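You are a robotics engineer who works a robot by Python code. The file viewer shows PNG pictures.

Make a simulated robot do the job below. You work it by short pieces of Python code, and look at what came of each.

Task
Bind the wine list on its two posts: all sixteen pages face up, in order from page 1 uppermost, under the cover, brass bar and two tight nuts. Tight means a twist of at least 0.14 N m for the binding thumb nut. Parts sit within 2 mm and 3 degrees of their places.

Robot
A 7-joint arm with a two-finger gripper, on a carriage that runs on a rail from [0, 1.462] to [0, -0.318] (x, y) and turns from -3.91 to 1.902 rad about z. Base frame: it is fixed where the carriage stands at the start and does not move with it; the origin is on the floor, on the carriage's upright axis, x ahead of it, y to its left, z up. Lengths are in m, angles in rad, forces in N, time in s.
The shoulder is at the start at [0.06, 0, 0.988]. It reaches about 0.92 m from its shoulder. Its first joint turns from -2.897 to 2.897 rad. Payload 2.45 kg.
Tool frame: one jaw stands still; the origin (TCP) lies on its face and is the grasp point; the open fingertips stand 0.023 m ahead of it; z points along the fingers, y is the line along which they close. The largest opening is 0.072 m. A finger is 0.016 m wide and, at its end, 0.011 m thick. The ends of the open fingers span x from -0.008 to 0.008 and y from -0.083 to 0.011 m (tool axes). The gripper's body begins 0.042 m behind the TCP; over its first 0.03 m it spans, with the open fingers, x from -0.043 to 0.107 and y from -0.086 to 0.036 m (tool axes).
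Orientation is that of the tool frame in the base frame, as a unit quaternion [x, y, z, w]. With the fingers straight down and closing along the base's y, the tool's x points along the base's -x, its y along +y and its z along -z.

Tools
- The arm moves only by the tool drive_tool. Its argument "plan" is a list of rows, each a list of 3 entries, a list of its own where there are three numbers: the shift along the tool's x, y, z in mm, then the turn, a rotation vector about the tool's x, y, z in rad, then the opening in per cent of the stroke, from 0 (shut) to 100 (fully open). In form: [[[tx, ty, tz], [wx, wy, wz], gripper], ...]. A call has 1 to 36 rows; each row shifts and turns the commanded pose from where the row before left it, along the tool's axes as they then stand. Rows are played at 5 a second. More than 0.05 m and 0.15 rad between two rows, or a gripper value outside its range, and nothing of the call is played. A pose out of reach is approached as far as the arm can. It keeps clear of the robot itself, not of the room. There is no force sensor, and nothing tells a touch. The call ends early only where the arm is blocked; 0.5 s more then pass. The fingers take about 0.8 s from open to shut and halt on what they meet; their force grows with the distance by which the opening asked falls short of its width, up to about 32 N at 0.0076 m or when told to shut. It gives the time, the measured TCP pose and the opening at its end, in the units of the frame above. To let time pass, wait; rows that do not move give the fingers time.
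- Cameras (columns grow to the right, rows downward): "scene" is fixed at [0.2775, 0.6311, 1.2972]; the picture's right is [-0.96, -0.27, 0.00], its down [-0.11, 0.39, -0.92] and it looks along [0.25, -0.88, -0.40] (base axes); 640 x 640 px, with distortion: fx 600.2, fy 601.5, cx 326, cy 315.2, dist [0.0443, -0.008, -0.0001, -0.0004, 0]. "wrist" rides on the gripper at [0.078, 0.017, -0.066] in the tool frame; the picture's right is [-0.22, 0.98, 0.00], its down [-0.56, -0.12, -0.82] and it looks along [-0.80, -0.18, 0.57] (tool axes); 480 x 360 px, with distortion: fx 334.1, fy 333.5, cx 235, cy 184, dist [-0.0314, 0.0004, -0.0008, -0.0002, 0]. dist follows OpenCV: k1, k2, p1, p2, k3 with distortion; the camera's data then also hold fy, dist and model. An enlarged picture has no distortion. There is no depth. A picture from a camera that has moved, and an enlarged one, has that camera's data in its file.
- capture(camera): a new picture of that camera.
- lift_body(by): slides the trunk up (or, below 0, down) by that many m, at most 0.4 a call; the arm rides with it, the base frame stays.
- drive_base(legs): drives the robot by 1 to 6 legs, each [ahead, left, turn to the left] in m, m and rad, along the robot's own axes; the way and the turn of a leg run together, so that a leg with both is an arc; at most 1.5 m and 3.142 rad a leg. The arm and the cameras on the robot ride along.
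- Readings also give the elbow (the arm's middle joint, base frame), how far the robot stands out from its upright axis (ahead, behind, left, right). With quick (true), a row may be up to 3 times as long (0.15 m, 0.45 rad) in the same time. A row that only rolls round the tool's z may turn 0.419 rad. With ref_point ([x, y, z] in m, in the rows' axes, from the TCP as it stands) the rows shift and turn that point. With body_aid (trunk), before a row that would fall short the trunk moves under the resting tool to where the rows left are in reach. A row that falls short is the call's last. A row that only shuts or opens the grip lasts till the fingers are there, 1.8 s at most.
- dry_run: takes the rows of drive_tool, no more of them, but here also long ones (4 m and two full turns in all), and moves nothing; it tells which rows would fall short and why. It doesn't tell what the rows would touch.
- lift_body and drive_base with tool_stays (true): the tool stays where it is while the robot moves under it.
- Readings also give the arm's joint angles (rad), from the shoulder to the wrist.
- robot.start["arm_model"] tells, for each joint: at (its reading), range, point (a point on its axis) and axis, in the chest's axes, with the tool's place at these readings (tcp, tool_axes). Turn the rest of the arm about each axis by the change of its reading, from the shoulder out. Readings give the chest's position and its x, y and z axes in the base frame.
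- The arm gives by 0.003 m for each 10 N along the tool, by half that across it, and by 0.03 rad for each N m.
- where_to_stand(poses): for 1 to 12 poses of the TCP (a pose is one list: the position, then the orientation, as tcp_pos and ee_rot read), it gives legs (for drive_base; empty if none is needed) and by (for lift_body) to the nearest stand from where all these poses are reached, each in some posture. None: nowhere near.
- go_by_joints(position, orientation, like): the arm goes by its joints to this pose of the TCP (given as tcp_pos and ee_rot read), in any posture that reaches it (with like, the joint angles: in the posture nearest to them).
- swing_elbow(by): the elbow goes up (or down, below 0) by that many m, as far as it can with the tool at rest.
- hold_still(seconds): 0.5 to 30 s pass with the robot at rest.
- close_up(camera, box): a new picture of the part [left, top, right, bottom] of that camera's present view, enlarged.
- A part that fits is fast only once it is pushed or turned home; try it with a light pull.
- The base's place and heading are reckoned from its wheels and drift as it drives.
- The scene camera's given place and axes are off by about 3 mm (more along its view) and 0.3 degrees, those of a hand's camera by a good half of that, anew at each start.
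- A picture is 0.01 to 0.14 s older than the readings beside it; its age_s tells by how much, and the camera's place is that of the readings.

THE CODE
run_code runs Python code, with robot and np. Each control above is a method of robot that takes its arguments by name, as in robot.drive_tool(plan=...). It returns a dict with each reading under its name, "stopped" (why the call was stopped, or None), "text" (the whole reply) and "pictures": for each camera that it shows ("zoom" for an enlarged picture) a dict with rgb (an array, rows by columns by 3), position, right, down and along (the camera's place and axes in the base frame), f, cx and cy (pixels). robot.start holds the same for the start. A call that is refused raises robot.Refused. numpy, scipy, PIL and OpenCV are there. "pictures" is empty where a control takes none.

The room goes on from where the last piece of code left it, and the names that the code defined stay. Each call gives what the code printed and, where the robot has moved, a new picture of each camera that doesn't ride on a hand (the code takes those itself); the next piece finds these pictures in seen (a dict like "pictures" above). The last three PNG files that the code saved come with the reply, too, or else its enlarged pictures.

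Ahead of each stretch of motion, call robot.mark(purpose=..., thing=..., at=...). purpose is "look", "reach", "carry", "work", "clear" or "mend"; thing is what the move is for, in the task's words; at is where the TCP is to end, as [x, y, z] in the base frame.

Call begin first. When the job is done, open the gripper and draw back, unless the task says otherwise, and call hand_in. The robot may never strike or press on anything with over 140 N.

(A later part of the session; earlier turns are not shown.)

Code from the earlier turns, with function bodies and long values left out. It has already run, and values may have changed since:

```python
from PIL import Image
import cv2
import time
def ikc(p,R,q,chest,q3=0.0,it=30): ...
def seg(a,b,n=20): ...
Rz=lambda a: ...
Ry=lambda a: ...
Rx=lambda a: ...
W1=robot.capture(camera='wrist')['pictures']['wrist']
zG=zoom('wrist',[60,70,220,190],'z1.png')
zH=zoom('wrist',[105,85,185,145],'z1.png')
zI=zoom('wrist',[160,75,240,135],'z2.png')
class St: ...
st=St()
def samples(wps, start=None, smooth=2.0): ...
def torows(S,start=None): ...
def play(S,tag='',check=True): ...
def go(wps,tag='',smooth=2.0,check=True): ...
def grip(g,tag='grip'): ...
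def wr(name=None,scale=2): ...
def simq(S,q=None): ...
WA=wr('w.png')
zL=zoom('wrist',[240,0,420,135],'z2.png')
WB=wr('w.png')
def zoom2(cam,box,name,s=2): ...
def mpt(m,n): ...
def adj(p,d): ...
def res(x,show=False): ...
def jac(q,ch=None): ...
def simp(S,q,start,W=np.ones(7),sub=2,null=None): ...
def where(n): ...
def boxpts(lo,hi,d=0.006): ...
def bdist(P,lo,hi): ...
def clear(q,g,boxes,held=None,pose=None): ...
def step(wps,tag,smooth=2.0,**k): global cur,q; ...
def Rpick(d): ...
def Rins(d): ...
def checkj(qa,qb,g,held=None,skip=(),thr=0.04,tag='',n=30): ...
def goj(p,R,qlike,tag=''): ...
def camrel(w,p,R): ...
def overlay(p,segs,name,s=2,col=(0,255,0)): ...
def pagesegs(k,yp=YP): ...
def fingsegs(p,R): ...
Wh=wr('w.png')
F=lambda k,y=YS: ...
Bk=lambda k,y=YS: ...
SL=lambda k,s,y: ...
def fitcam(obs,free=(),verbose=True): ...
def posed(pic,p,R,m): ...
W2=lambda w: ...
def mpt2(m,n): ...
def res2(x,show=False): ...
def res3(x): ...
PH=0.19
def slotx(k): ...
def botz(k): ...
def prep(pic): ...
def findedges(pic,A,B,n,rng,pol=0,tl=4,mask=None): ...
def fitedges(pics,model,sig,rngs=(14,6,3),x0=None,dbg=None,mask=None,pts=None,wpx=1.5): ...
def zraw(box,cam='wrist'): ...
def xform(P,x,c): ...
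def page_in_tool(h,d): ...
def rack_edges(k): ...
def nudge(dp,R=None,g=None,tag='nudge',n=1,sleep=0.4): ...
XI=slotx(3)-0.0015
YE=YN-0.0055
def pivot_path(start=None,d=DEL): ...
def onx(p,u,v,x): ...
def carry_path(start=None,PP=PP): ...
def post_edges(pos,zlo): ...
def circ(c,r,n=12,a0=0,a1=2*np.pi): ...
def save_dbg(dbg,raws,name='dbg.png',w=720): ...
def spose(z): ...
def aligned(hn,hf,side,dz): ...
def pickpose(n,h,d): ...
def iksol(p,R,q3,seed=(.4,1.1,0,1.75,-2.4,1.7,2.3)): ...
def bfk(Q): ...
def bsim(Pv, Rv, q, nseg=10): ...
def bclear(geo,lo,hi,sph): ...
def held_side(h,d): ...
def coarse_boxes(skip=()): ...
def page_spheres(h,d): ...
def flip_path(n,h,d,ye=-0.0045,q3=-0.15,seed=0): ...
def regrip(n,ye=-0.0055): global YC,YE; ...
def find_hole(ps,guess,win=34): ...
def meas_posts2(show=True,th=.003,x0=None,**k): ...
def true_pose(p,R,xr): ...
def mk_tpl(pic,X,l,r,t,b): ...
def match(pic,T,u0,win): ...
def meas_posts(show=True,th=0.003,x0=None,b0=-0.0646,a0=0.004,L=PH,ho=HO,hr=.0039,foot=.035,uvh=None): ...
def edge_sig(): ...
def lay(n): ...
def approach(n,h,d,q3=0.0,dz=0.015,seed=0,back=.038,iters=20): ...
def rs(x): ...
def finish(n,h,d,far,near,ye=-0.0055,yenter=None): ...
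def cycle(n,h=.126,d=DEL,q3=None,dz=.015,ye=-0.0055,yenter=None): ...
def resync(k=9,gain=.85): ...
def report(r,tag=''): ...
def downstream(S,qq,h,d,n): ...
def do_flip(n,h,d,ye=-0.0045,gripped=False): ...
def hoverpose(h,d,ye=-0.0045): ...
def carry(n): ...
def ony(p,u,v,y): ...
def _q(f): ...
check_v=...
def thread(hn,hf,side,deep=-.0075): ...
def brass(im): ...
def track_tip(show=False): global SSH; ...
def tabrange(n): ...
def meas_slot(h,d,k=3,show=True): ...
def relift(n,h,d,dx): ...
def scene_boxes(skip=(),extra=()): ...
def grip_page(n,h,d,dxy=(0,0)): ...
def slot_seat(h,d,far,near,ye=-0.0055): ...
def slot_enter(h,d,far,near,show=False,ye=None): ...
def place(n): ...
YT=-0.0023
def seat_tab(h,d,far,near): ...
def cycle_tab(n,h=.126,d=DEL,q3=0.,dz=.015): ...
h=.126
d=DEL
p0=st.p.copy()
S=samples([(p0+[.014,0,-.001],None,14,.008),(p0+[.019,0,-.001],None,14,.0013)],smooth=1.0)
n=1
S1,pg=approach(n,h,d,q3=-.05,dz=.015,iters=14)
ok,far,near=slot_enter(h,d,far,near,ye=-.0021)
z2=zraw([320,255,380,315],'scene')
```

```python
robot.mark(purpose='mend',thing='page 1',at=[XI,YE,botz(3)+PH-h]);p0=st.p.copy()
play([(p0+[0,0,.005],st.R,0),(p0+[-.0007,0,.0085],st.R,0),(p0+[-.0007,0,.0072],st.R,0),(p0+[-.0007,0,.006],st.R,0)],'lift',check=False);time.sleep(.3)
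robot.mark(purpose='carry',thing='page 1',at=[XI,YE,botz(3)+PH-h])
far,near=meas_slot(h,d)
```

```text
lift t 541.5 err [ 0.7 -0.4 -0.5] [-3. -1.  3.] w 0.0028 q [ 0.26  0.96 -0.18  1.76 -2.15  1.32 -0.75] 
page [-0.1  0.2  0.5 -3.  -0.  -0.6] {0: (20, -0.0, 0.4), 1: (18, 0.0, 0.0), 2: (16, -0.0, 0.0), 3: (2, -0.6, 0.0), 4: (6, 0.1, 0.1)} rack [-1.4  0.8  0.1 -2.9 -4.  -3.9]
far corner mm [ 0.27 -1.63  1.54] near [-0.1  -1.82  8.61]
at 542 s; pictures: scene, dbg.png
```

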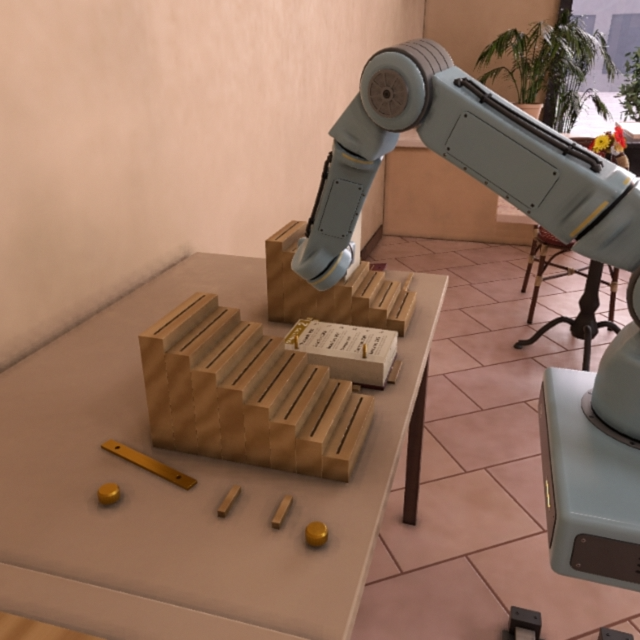

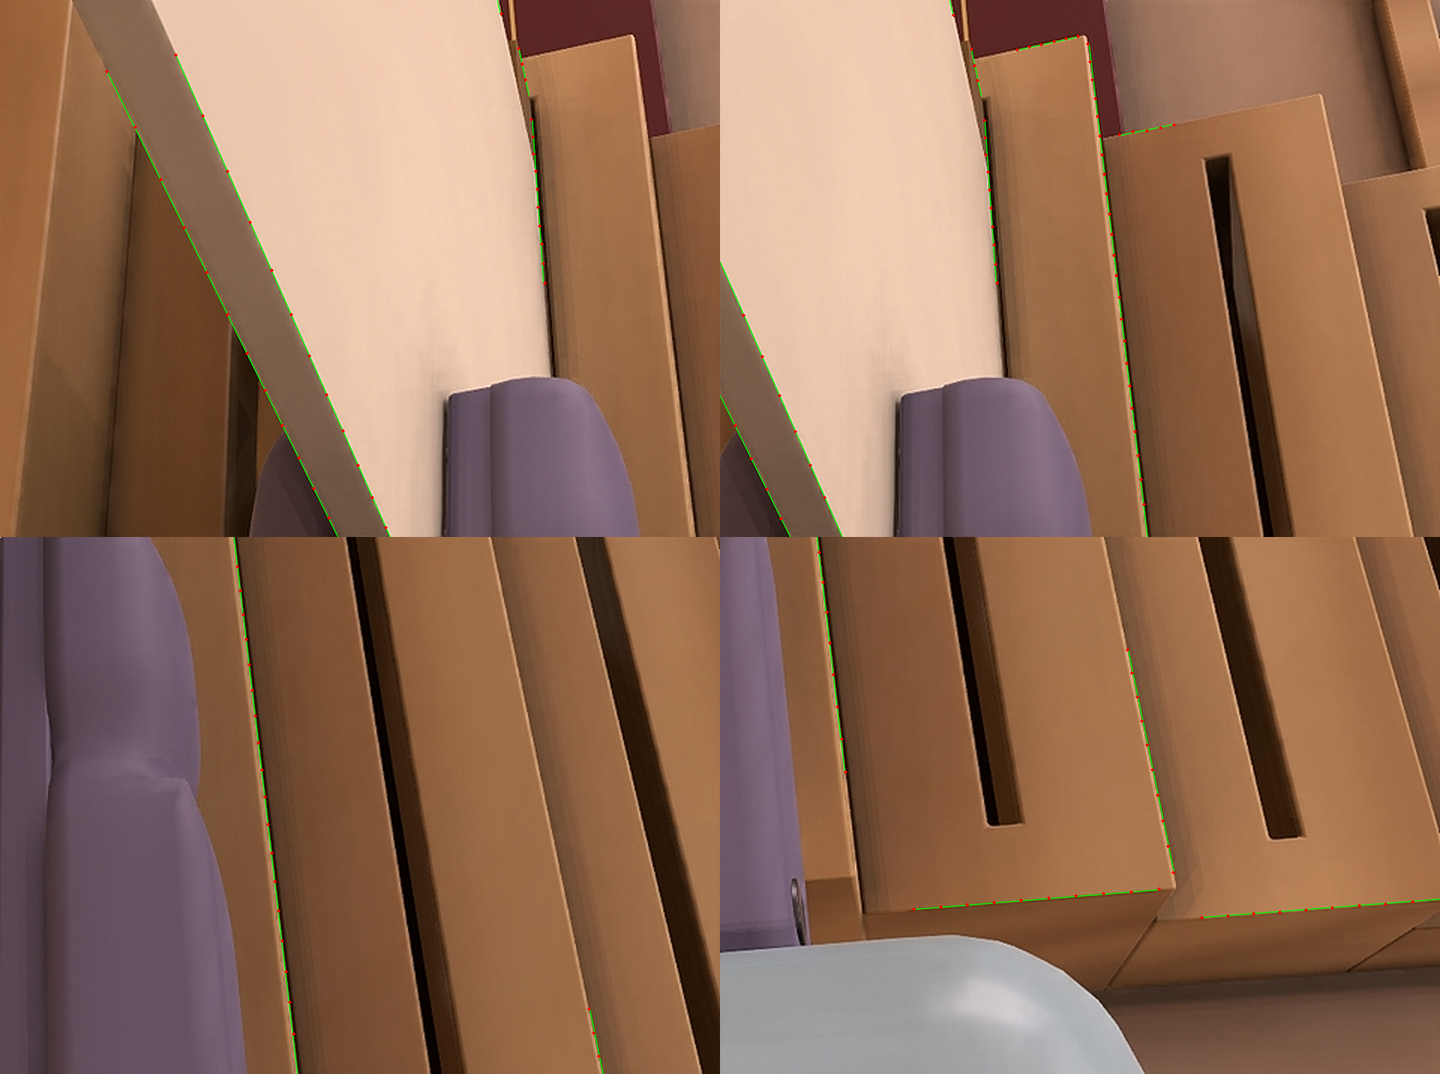

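```python
XT=.0001
ok,far,near=slot_enter(h,d,far,near,ye=-.0021)
if ok:
    ok=seat_tab(h,d,far,near);print(ok)
```

```text
dip t 542.4 err [ 1.2  0.3 -0.8] [-5.  1.  3.] w 0.0028 q [ 0.27  0.98 -0.16  1.75 -2.16  1.34 -0.76] 
page [ 0.2  0.1  0.6 -4.3  1.4 -0.2] {0: (14, -0.0, 0.2), 1: (19, 0.0, 0.0), 2: (16, -0.0, 0.0), 3: (2, -0.8, 0.1), 4: (8, 0.0, 0.1)} rack [-1.9  0.6  0.6 -2.8 -3.4 -3.7]
far corner mm [ 0.62 -2.05 -3.59] near [ 0.44 -2.24  3.29]
entered True
level t 543.6 err [ 0.3  1.4 -0.6] [-3. -6.  5.] w 0.0028 q [ 0.24  1.01 -0.19  1.76 -2.19  1.39 -0.72] 
page [-0.8  0.1  0.6 -3.  -4.3  2.4] {0: (20, 0.2, 0.3), 1: (18, -0.0, 0.0), 2: (14, 0.0, 0.1), 3: (2, -0.5, 0.1), 4: (6, 0.3, 0.0)} rack [-1.8  0.4  0.  -3.5 -4.2 -5.8]
far corner mm [ 0.64 -1.5  -5.69] near [ 0.06 -1.5  -4.87]
seat t 544.9 err [0.2 0.5 0.1] [-4. -5.  4.] w 0.0033 q [ 0.24  1.06 -0.19  1.73 -2.2   1.39 -0.69] 
True
at 545 s; pictures: scene, dbg.png, seat.png
```

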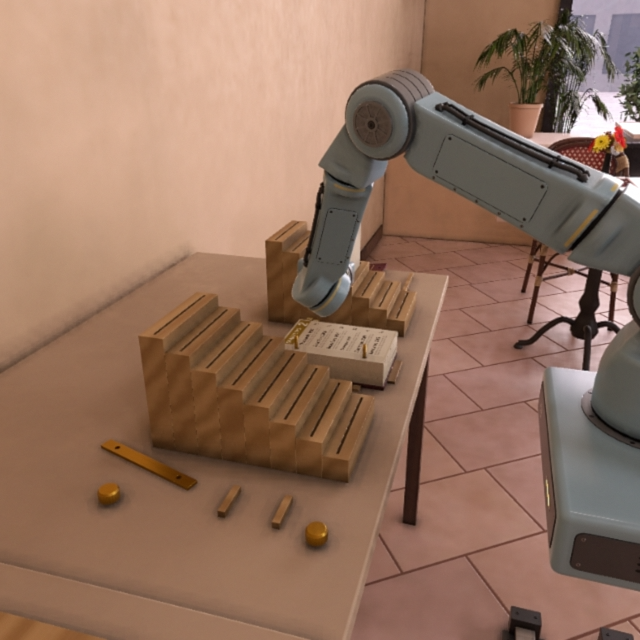

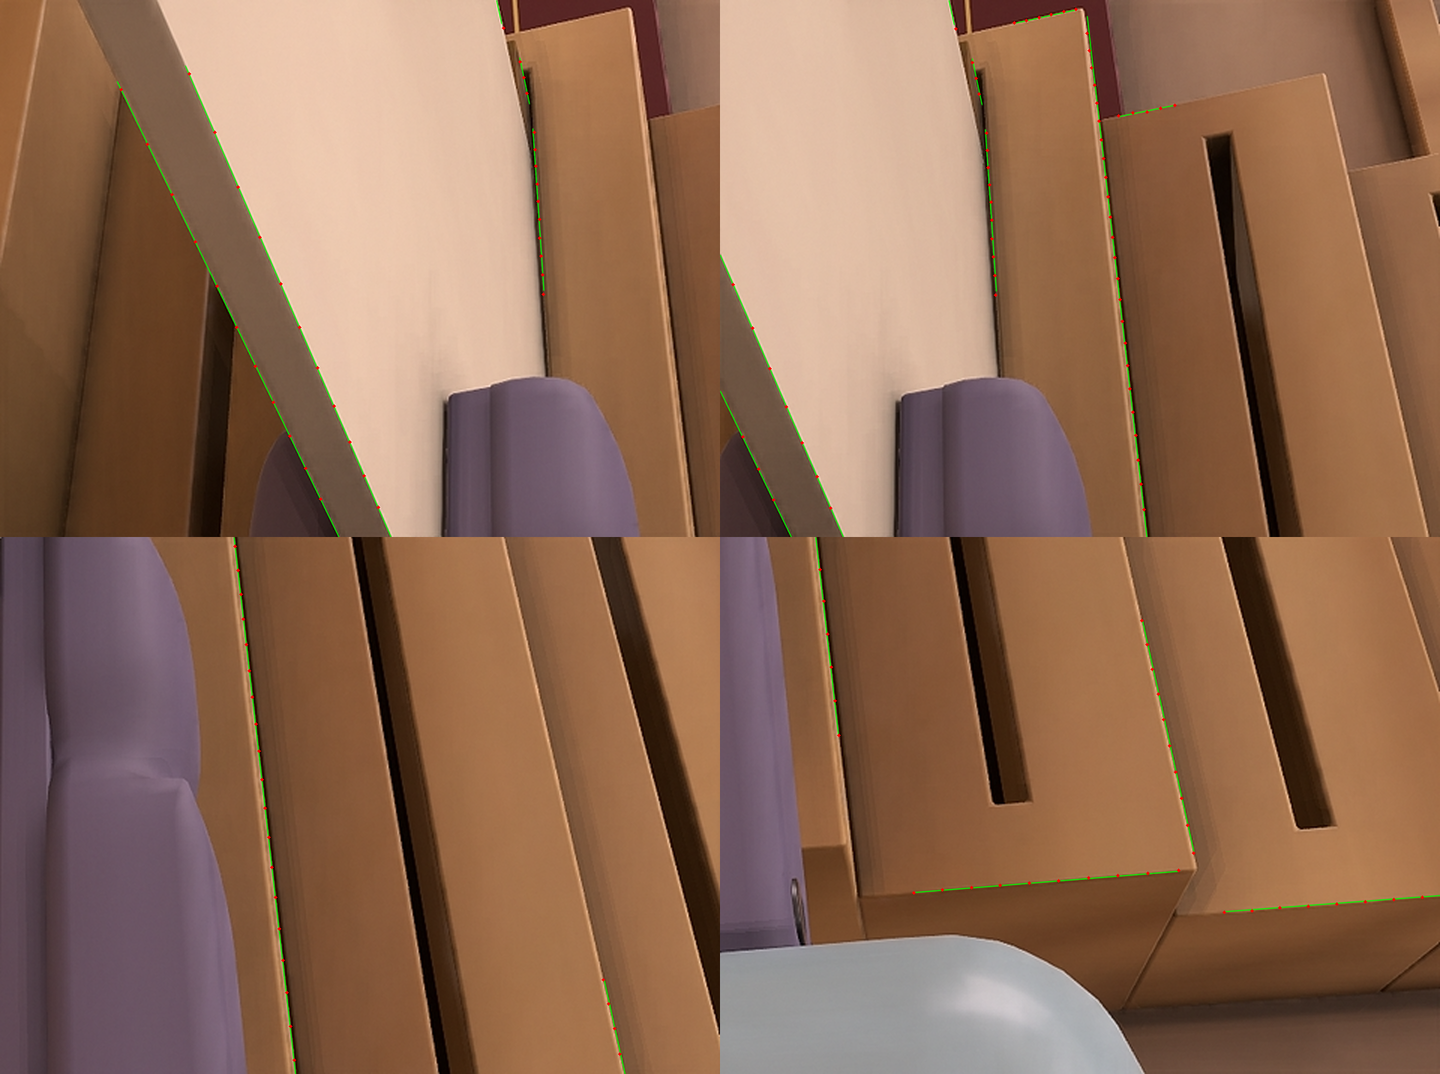

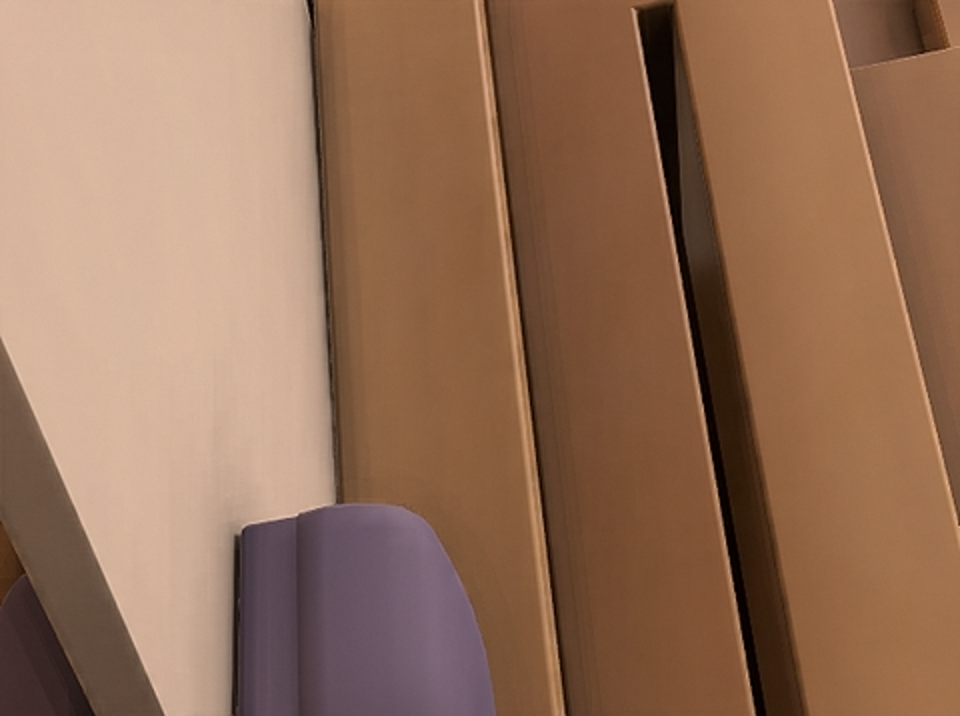

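```python
regrip(n,YT+.001);time.sleep(.2)
CV1={'p':st.p.copy(),'R':st.R.copy(),'r':dict(st.last),'full':wr('w.png')}
```

```text
foot1 t 550.0 err [1.2 0.2 0.4] [-4. -1.  3.] w 0.0033 q [ 0.94  0.91  0.48  1.05 -0.83  1.51 -2.52]
at 550 s; pictures: scene, w.png
```

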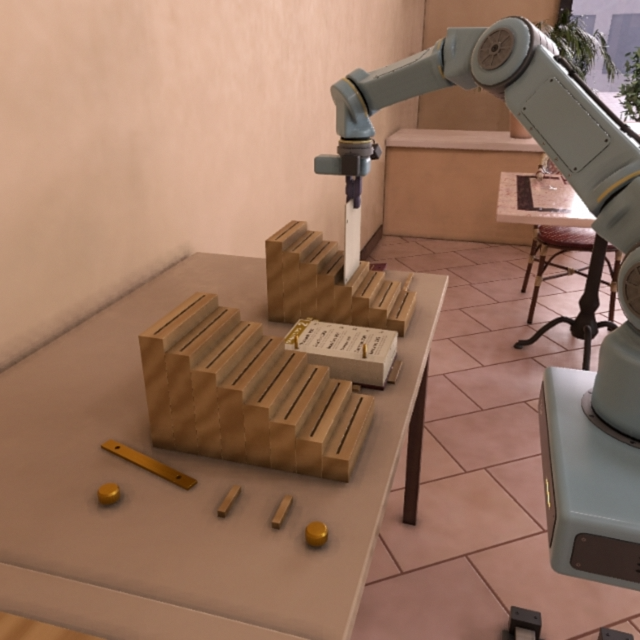

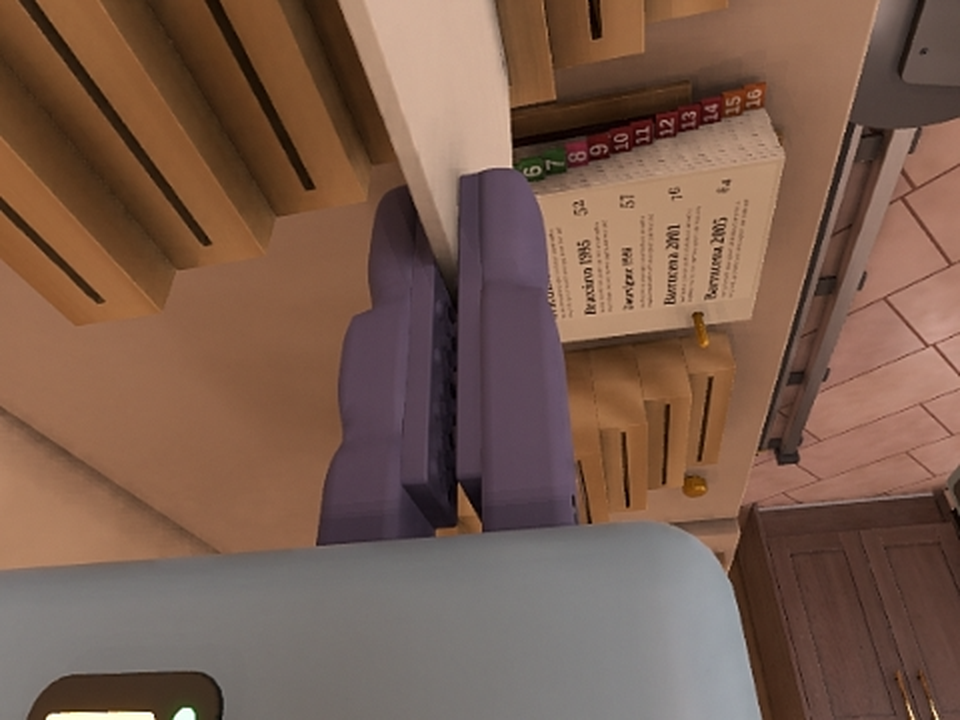

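```python
carry(n)
track_tip();hn,hf,side=meas_posts();b=np.array([.0001,0,0]);hn,hf=hn-b,hf-b
if st.good and np.abs(np.r_[hn[:2],hf[:2]]).max()<.0028: print(thread(hn,hf,side))
```

```text
overposts1 t 554.7 err [ 0.5  0.1 -0.3] [-5. -1.  7.] w 0.0028 q [ 1.4   1.33  0.53  2.43 -0.54 -1.61 -1.82] 
tip moved px 8.2 -0.2 res 1.1
cam [-1.5  0.2  1.4  0.2  2.1 -2. ] [0.97, 0.97] 0.98 page [ 1.4  0.7 -0.2 -1.1 -7.4 -1.2] {(0, 0): (40, 0.1, 0.2), (0, 1): (17, 0.1, 0.1), (0, 2): (12, 0.1, 0.3), (1, 0): (10, 0.6, 0.1), (1, 1): (12, 0.3, 0.3), (1, 2): (15, -0.3, 0.5)}
near hole mm [ 0.24 -1.38 10.85] far hole [ 0.24 -0.73 10.96] side dz 0.2 good True
thread t 556.3 err [-0.8 -0.1 -1.1] [-2. -2.  2.] w 0.0028 q [ 1.39  1.38  0.51  2.4  -0.55 -1.63 -1.83] 
threaded True tip match 0.85 edge shift -0.5
True
at 556 s; pictures: scene, dbg2.png, thr.png
```

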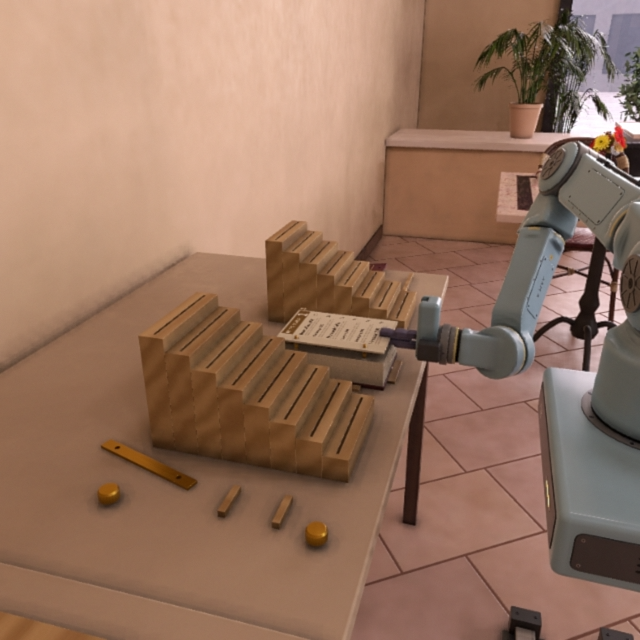

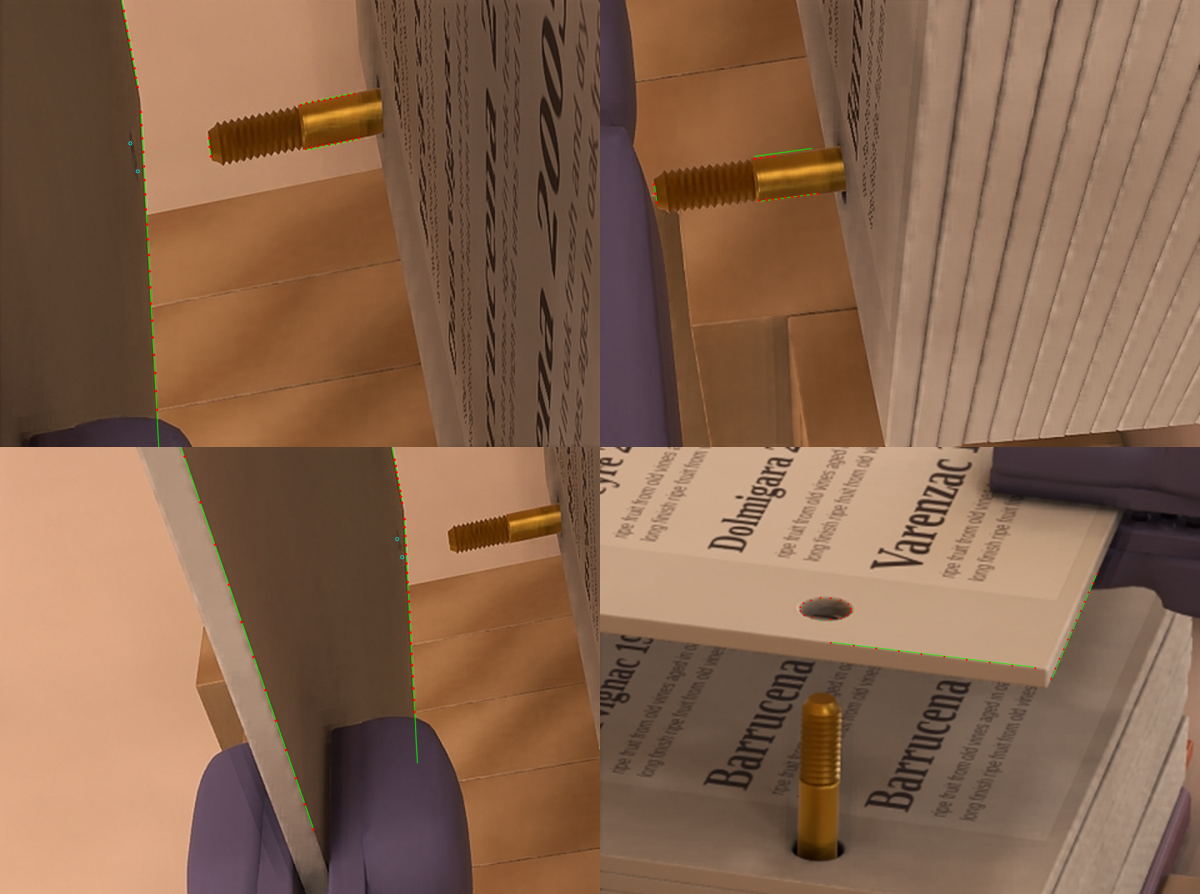

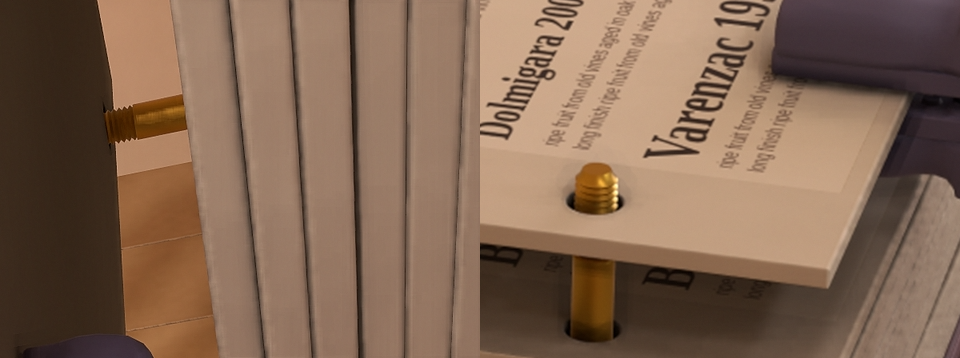

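```python
def lay2(n,dz=-.0013,a=.03,b=-.03):
    p0=st.p.copy();R2=Rx(b)@Ry(a)@st.R
    S=samples([(p0+[0,0,dz],R2,0,.004,.015)],smooth=1.0);play(S,'tip',check=False);time.sleep(.2)
    zs_=zraw([345,322,398,375],'scene');zw=zraw([225,0,345,90]);Image.fromarray(np.hstack([zw['rgb'],zs_['rgb'][100:458,120:600]])).save('thr.png')
    robot.mark(purpose='clear',thing='page %d'%n if n else 'cover',at=[float(st.p[0]-.03),float(st.p[1]),float(st.p[2])])
    S=[(st.p.copy(),st.R.copy(),11)]+samples([(st.p+[-.030,0,0],None,14,.02)],start=(st.p,st.R,11),smooth=1.0)
    play(S,'laid%d'%n);time.sleep(.4)
    w=robot.capture(camera='wrist')['pictures']['wrist']['rgb'];zs_=zraw([280,300,410,405],'scene')['rgb']
    Image.fromarray(np.hstack([cv2.resize(w,(853,640)),cv2.resize(zs_,(640,640),interpolation=cv2.INTER_AREA)])).save('laid.png')
lay2(1);st.stack+=.003
```

```text
tip t 557.3 err [-0.7 -0.1 -0.3] [ 1. -3.  2.] w 0.0028 q [ 1.38  1.36  0.5   2.41 -0.53 -1.62 -1.86] 
laid1 t 558.7 err [ 1.3  0.4 -1.2] [-0. -4.  1.] w 0.01 q [ 1.42  1.36  0.44  2.46 -0.58 -1.65 -1.86]
at 559 s; pictures: scene, thr.png, laid.png
```

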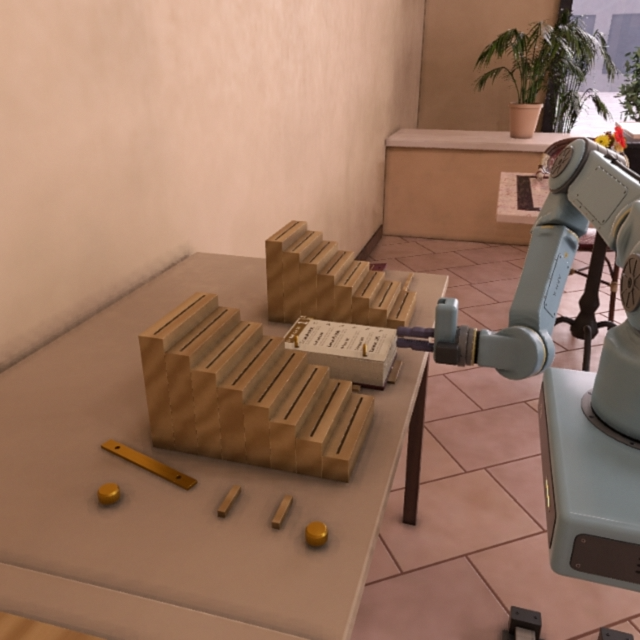

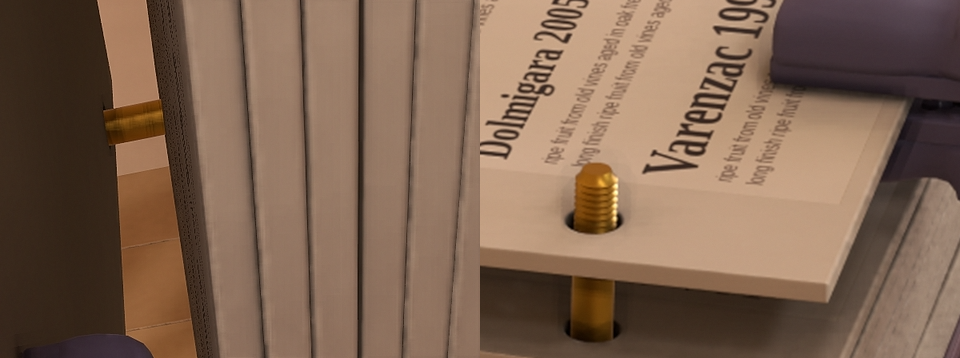

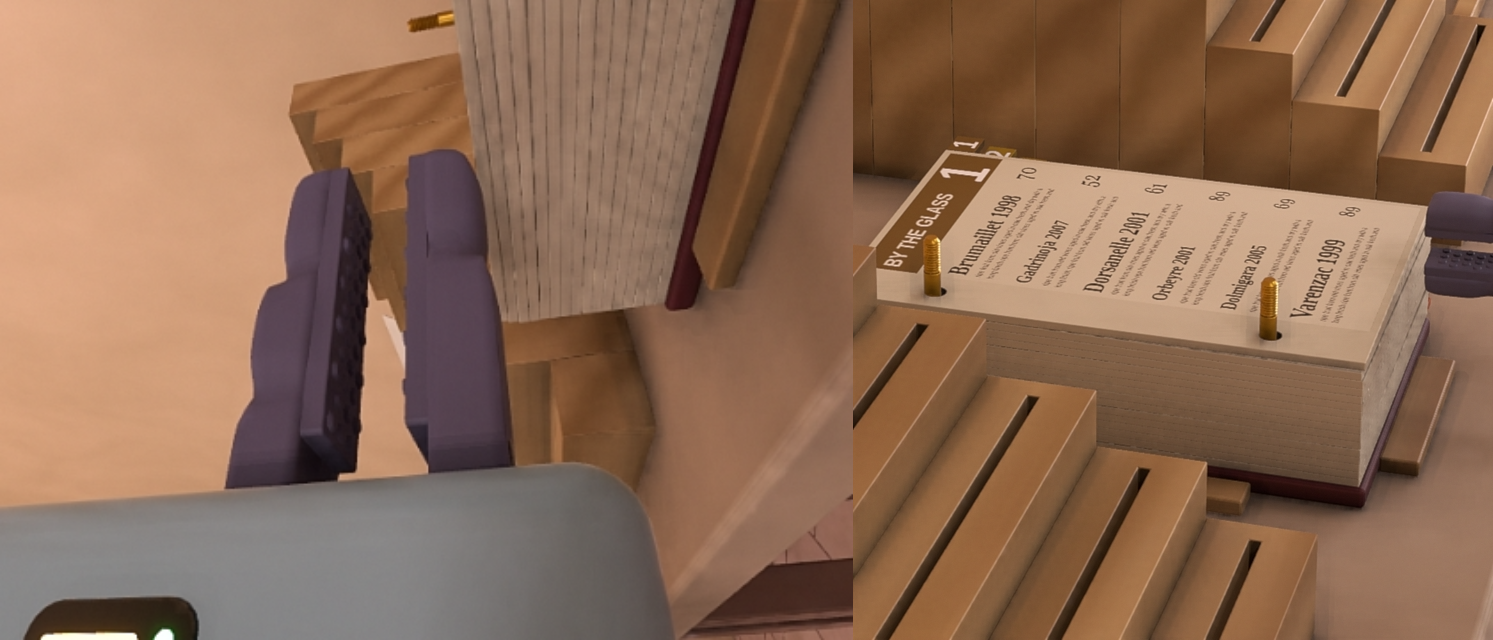

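```python
names=[k for k,v in globals().items() if isinstance(v,dict) and 'rgb' in v]
for k in names:
    v=globals()[k];print(k,v['rgb'].shape,np.round(v['position'],3),np.round(v['along'],2),round(v['f']))
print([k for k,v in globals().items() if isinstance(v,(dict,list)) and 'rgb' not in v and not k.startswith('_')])
import os;print(sorted(os.listdir('.')))
zoom2('scene',[350,245,450,305],'z1.png',s=2)
zoom2('scene',[80,420,240,540],'z2.png',s=2)
zoom2('scene',[200,470,350,570],'z3.png',s=2)
```

```text
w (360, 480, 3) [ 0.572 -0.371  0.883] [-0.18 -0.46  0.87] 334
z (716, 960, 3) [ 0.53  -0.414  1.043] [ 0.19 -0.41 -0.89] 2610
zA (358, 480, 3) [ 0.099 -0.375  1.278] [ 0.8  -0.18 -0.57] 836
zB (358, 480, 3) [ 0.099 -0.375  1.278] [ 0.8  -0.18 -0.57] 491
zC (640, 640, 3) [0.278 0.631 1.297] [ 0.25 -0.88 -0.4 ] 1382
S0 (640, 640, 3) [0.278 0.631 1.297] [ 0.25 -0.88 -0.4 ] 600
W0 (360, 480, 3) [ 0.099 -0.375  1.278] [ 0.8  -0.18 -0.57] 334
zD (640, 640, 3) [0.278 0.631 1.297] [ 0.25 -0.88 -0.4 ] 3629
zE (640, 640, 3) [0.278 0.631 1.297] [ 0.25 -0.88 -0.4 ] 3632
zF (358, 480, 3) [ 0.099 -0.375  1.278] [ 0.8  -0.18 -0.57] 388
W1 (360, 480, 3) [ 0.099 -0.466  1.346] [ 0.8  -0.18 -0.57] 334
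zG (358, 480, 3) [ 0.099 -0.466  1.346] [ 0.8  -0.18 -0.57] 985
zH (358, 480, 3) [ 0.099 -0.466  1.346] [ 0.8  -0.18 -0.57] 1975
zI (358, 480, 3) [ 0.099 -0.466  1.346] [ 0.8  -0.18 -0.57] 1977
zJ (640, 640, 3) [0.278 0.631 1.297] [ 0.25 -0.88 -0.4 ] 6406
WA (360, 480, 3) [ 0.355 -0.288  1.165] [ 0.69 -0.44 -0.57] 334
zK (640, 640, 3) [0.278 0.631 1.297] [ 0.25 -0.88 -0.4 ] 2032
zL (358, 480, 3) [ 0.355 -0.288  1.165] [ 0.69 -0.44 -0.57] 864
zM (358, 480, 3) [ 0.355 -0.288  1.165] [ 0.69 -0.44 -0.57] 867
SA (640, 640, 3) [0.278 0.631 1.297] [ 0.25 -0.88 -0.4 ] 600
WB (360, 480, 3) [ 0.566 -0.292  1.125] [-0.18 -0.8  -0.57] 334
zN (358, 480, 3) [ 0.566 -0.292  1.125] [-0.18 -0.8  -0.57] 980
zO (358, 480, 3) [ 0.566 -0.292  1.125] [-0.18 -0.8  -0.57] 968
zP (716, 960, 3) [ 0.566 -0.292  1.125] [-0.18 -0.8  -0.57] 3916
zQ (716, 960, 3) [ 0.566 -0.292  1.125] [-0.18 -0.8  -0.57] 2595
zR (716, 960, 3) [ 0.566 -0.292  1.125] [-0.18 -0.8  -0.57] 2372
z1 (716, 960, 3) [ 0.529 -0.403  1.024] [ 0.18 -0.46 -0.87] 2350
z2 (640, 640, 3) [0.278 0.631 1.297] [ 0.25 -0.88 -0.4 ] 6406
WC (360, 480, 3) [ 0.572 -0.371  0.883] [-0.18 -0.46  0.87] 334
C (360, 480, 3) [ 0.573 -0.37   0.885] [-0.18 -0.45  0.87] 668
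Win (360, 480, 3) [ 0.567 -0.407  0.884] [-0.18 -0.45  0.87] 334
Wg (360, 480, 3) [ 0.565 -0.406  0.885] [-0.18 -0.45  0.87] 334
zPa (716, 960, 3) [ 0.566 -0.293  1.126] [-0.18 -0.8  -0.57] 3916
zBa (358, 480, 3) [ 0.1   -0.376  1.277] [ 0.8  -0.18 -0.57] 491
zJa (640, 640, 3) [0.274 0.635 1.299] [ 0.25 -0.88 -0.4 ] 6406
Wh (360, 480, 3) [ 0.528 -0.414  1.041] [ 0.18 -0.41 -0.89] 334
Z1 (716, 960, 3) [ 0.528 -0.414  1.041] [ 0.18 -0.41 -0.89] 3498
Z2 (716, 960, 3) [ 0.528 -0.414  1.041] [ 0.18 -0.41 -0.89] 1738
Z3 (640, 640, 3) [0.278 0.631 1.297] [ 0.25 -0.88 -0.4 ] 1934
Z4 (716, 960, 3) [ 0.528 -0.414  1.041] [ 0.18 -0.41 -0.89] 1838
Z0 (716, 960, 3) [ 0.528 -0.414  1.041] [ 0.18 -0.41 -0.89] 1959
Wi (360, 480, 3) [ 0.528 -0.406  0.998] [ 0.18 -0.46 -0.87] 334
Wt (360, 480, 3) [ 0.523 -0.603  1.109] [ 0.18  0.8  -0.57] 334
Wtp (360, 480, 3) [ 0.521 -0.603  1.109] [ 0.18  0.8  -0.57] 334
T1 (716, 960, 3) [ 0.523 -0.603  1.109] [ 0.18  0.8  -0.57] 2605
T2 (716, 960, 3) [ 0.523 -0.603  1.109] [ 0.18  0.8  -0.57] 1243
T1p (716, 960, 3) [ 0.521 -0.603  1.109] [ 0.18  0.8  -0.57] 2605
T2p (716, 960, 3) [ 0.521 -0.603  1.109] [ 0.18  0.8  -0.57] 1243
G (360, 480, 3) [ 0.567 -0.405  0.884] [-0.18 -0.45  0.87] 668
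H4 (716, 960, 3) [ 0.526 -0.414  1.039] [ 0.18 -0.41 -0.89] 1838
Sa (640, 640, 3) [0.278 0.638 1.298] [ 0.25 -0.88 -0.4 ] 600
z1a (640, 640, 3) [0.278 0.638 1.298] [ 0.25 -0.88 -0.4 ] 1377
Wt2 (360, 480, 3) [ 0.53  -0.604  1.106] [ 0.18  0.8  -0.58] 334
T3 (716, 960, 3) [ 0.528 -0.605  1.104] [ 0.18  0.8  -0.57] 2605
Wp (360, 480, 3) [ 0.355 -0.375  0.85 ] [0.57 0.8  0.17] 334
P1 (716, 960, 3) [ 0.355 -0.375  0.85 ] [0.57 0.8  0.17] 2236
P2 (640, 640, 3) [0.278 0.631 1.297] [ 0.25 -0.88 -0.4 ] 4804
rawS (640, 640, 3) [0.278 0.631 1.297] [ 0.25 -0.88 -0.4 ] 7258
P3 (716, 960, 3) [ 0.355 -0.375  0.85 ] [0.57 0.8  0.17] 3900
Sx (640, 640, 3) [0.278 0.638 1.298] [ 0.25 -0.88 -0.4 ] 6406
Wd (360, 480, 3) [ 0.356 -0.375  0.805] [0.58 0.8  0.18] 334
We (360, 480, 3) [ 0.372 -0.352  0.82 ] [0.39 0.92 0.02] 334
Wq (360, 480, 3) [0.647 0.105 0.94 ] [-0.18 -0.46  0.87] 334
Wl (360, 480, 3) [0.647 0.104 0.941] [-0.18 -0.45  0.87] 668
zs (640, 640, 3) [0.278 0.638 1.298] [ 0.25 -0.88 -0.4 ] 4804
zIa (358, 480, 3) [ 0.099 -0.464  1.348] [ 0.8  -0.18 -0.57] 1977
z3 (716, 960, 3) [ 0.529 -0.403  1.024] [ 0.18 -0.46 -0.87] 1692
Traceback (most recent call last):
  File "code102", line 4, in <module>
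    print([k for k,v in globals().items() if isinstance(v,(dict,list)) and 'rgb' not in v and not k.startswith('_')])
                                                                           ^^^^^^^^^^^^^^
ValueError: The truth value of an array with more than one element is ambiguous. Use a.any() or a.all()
at 559 s; pictures: none, as the robot has not moved
```

```python
def up(p,s=2): return cv2.resize(p['rgb'],None,fx=s,fy=s,interpolation=cv2.INTER_CUBIC)
Image.fromarray(np.vstack([np.hstack([up(zG),up(zH)]),np.hstack([up(zI),up(zL)])])).save('z1.png')
Image.fromarray(np.vstack([np.hstack([up(WB),up(WA)]),np.hstack([up(W1),up(Wh)])])).save('z2.png')
zc=zoom2('scene',[350,235,450,335],'z3.png',s=2)
```

```text
at 559 s; pictures: z1.png, z2.png, z3.png
```

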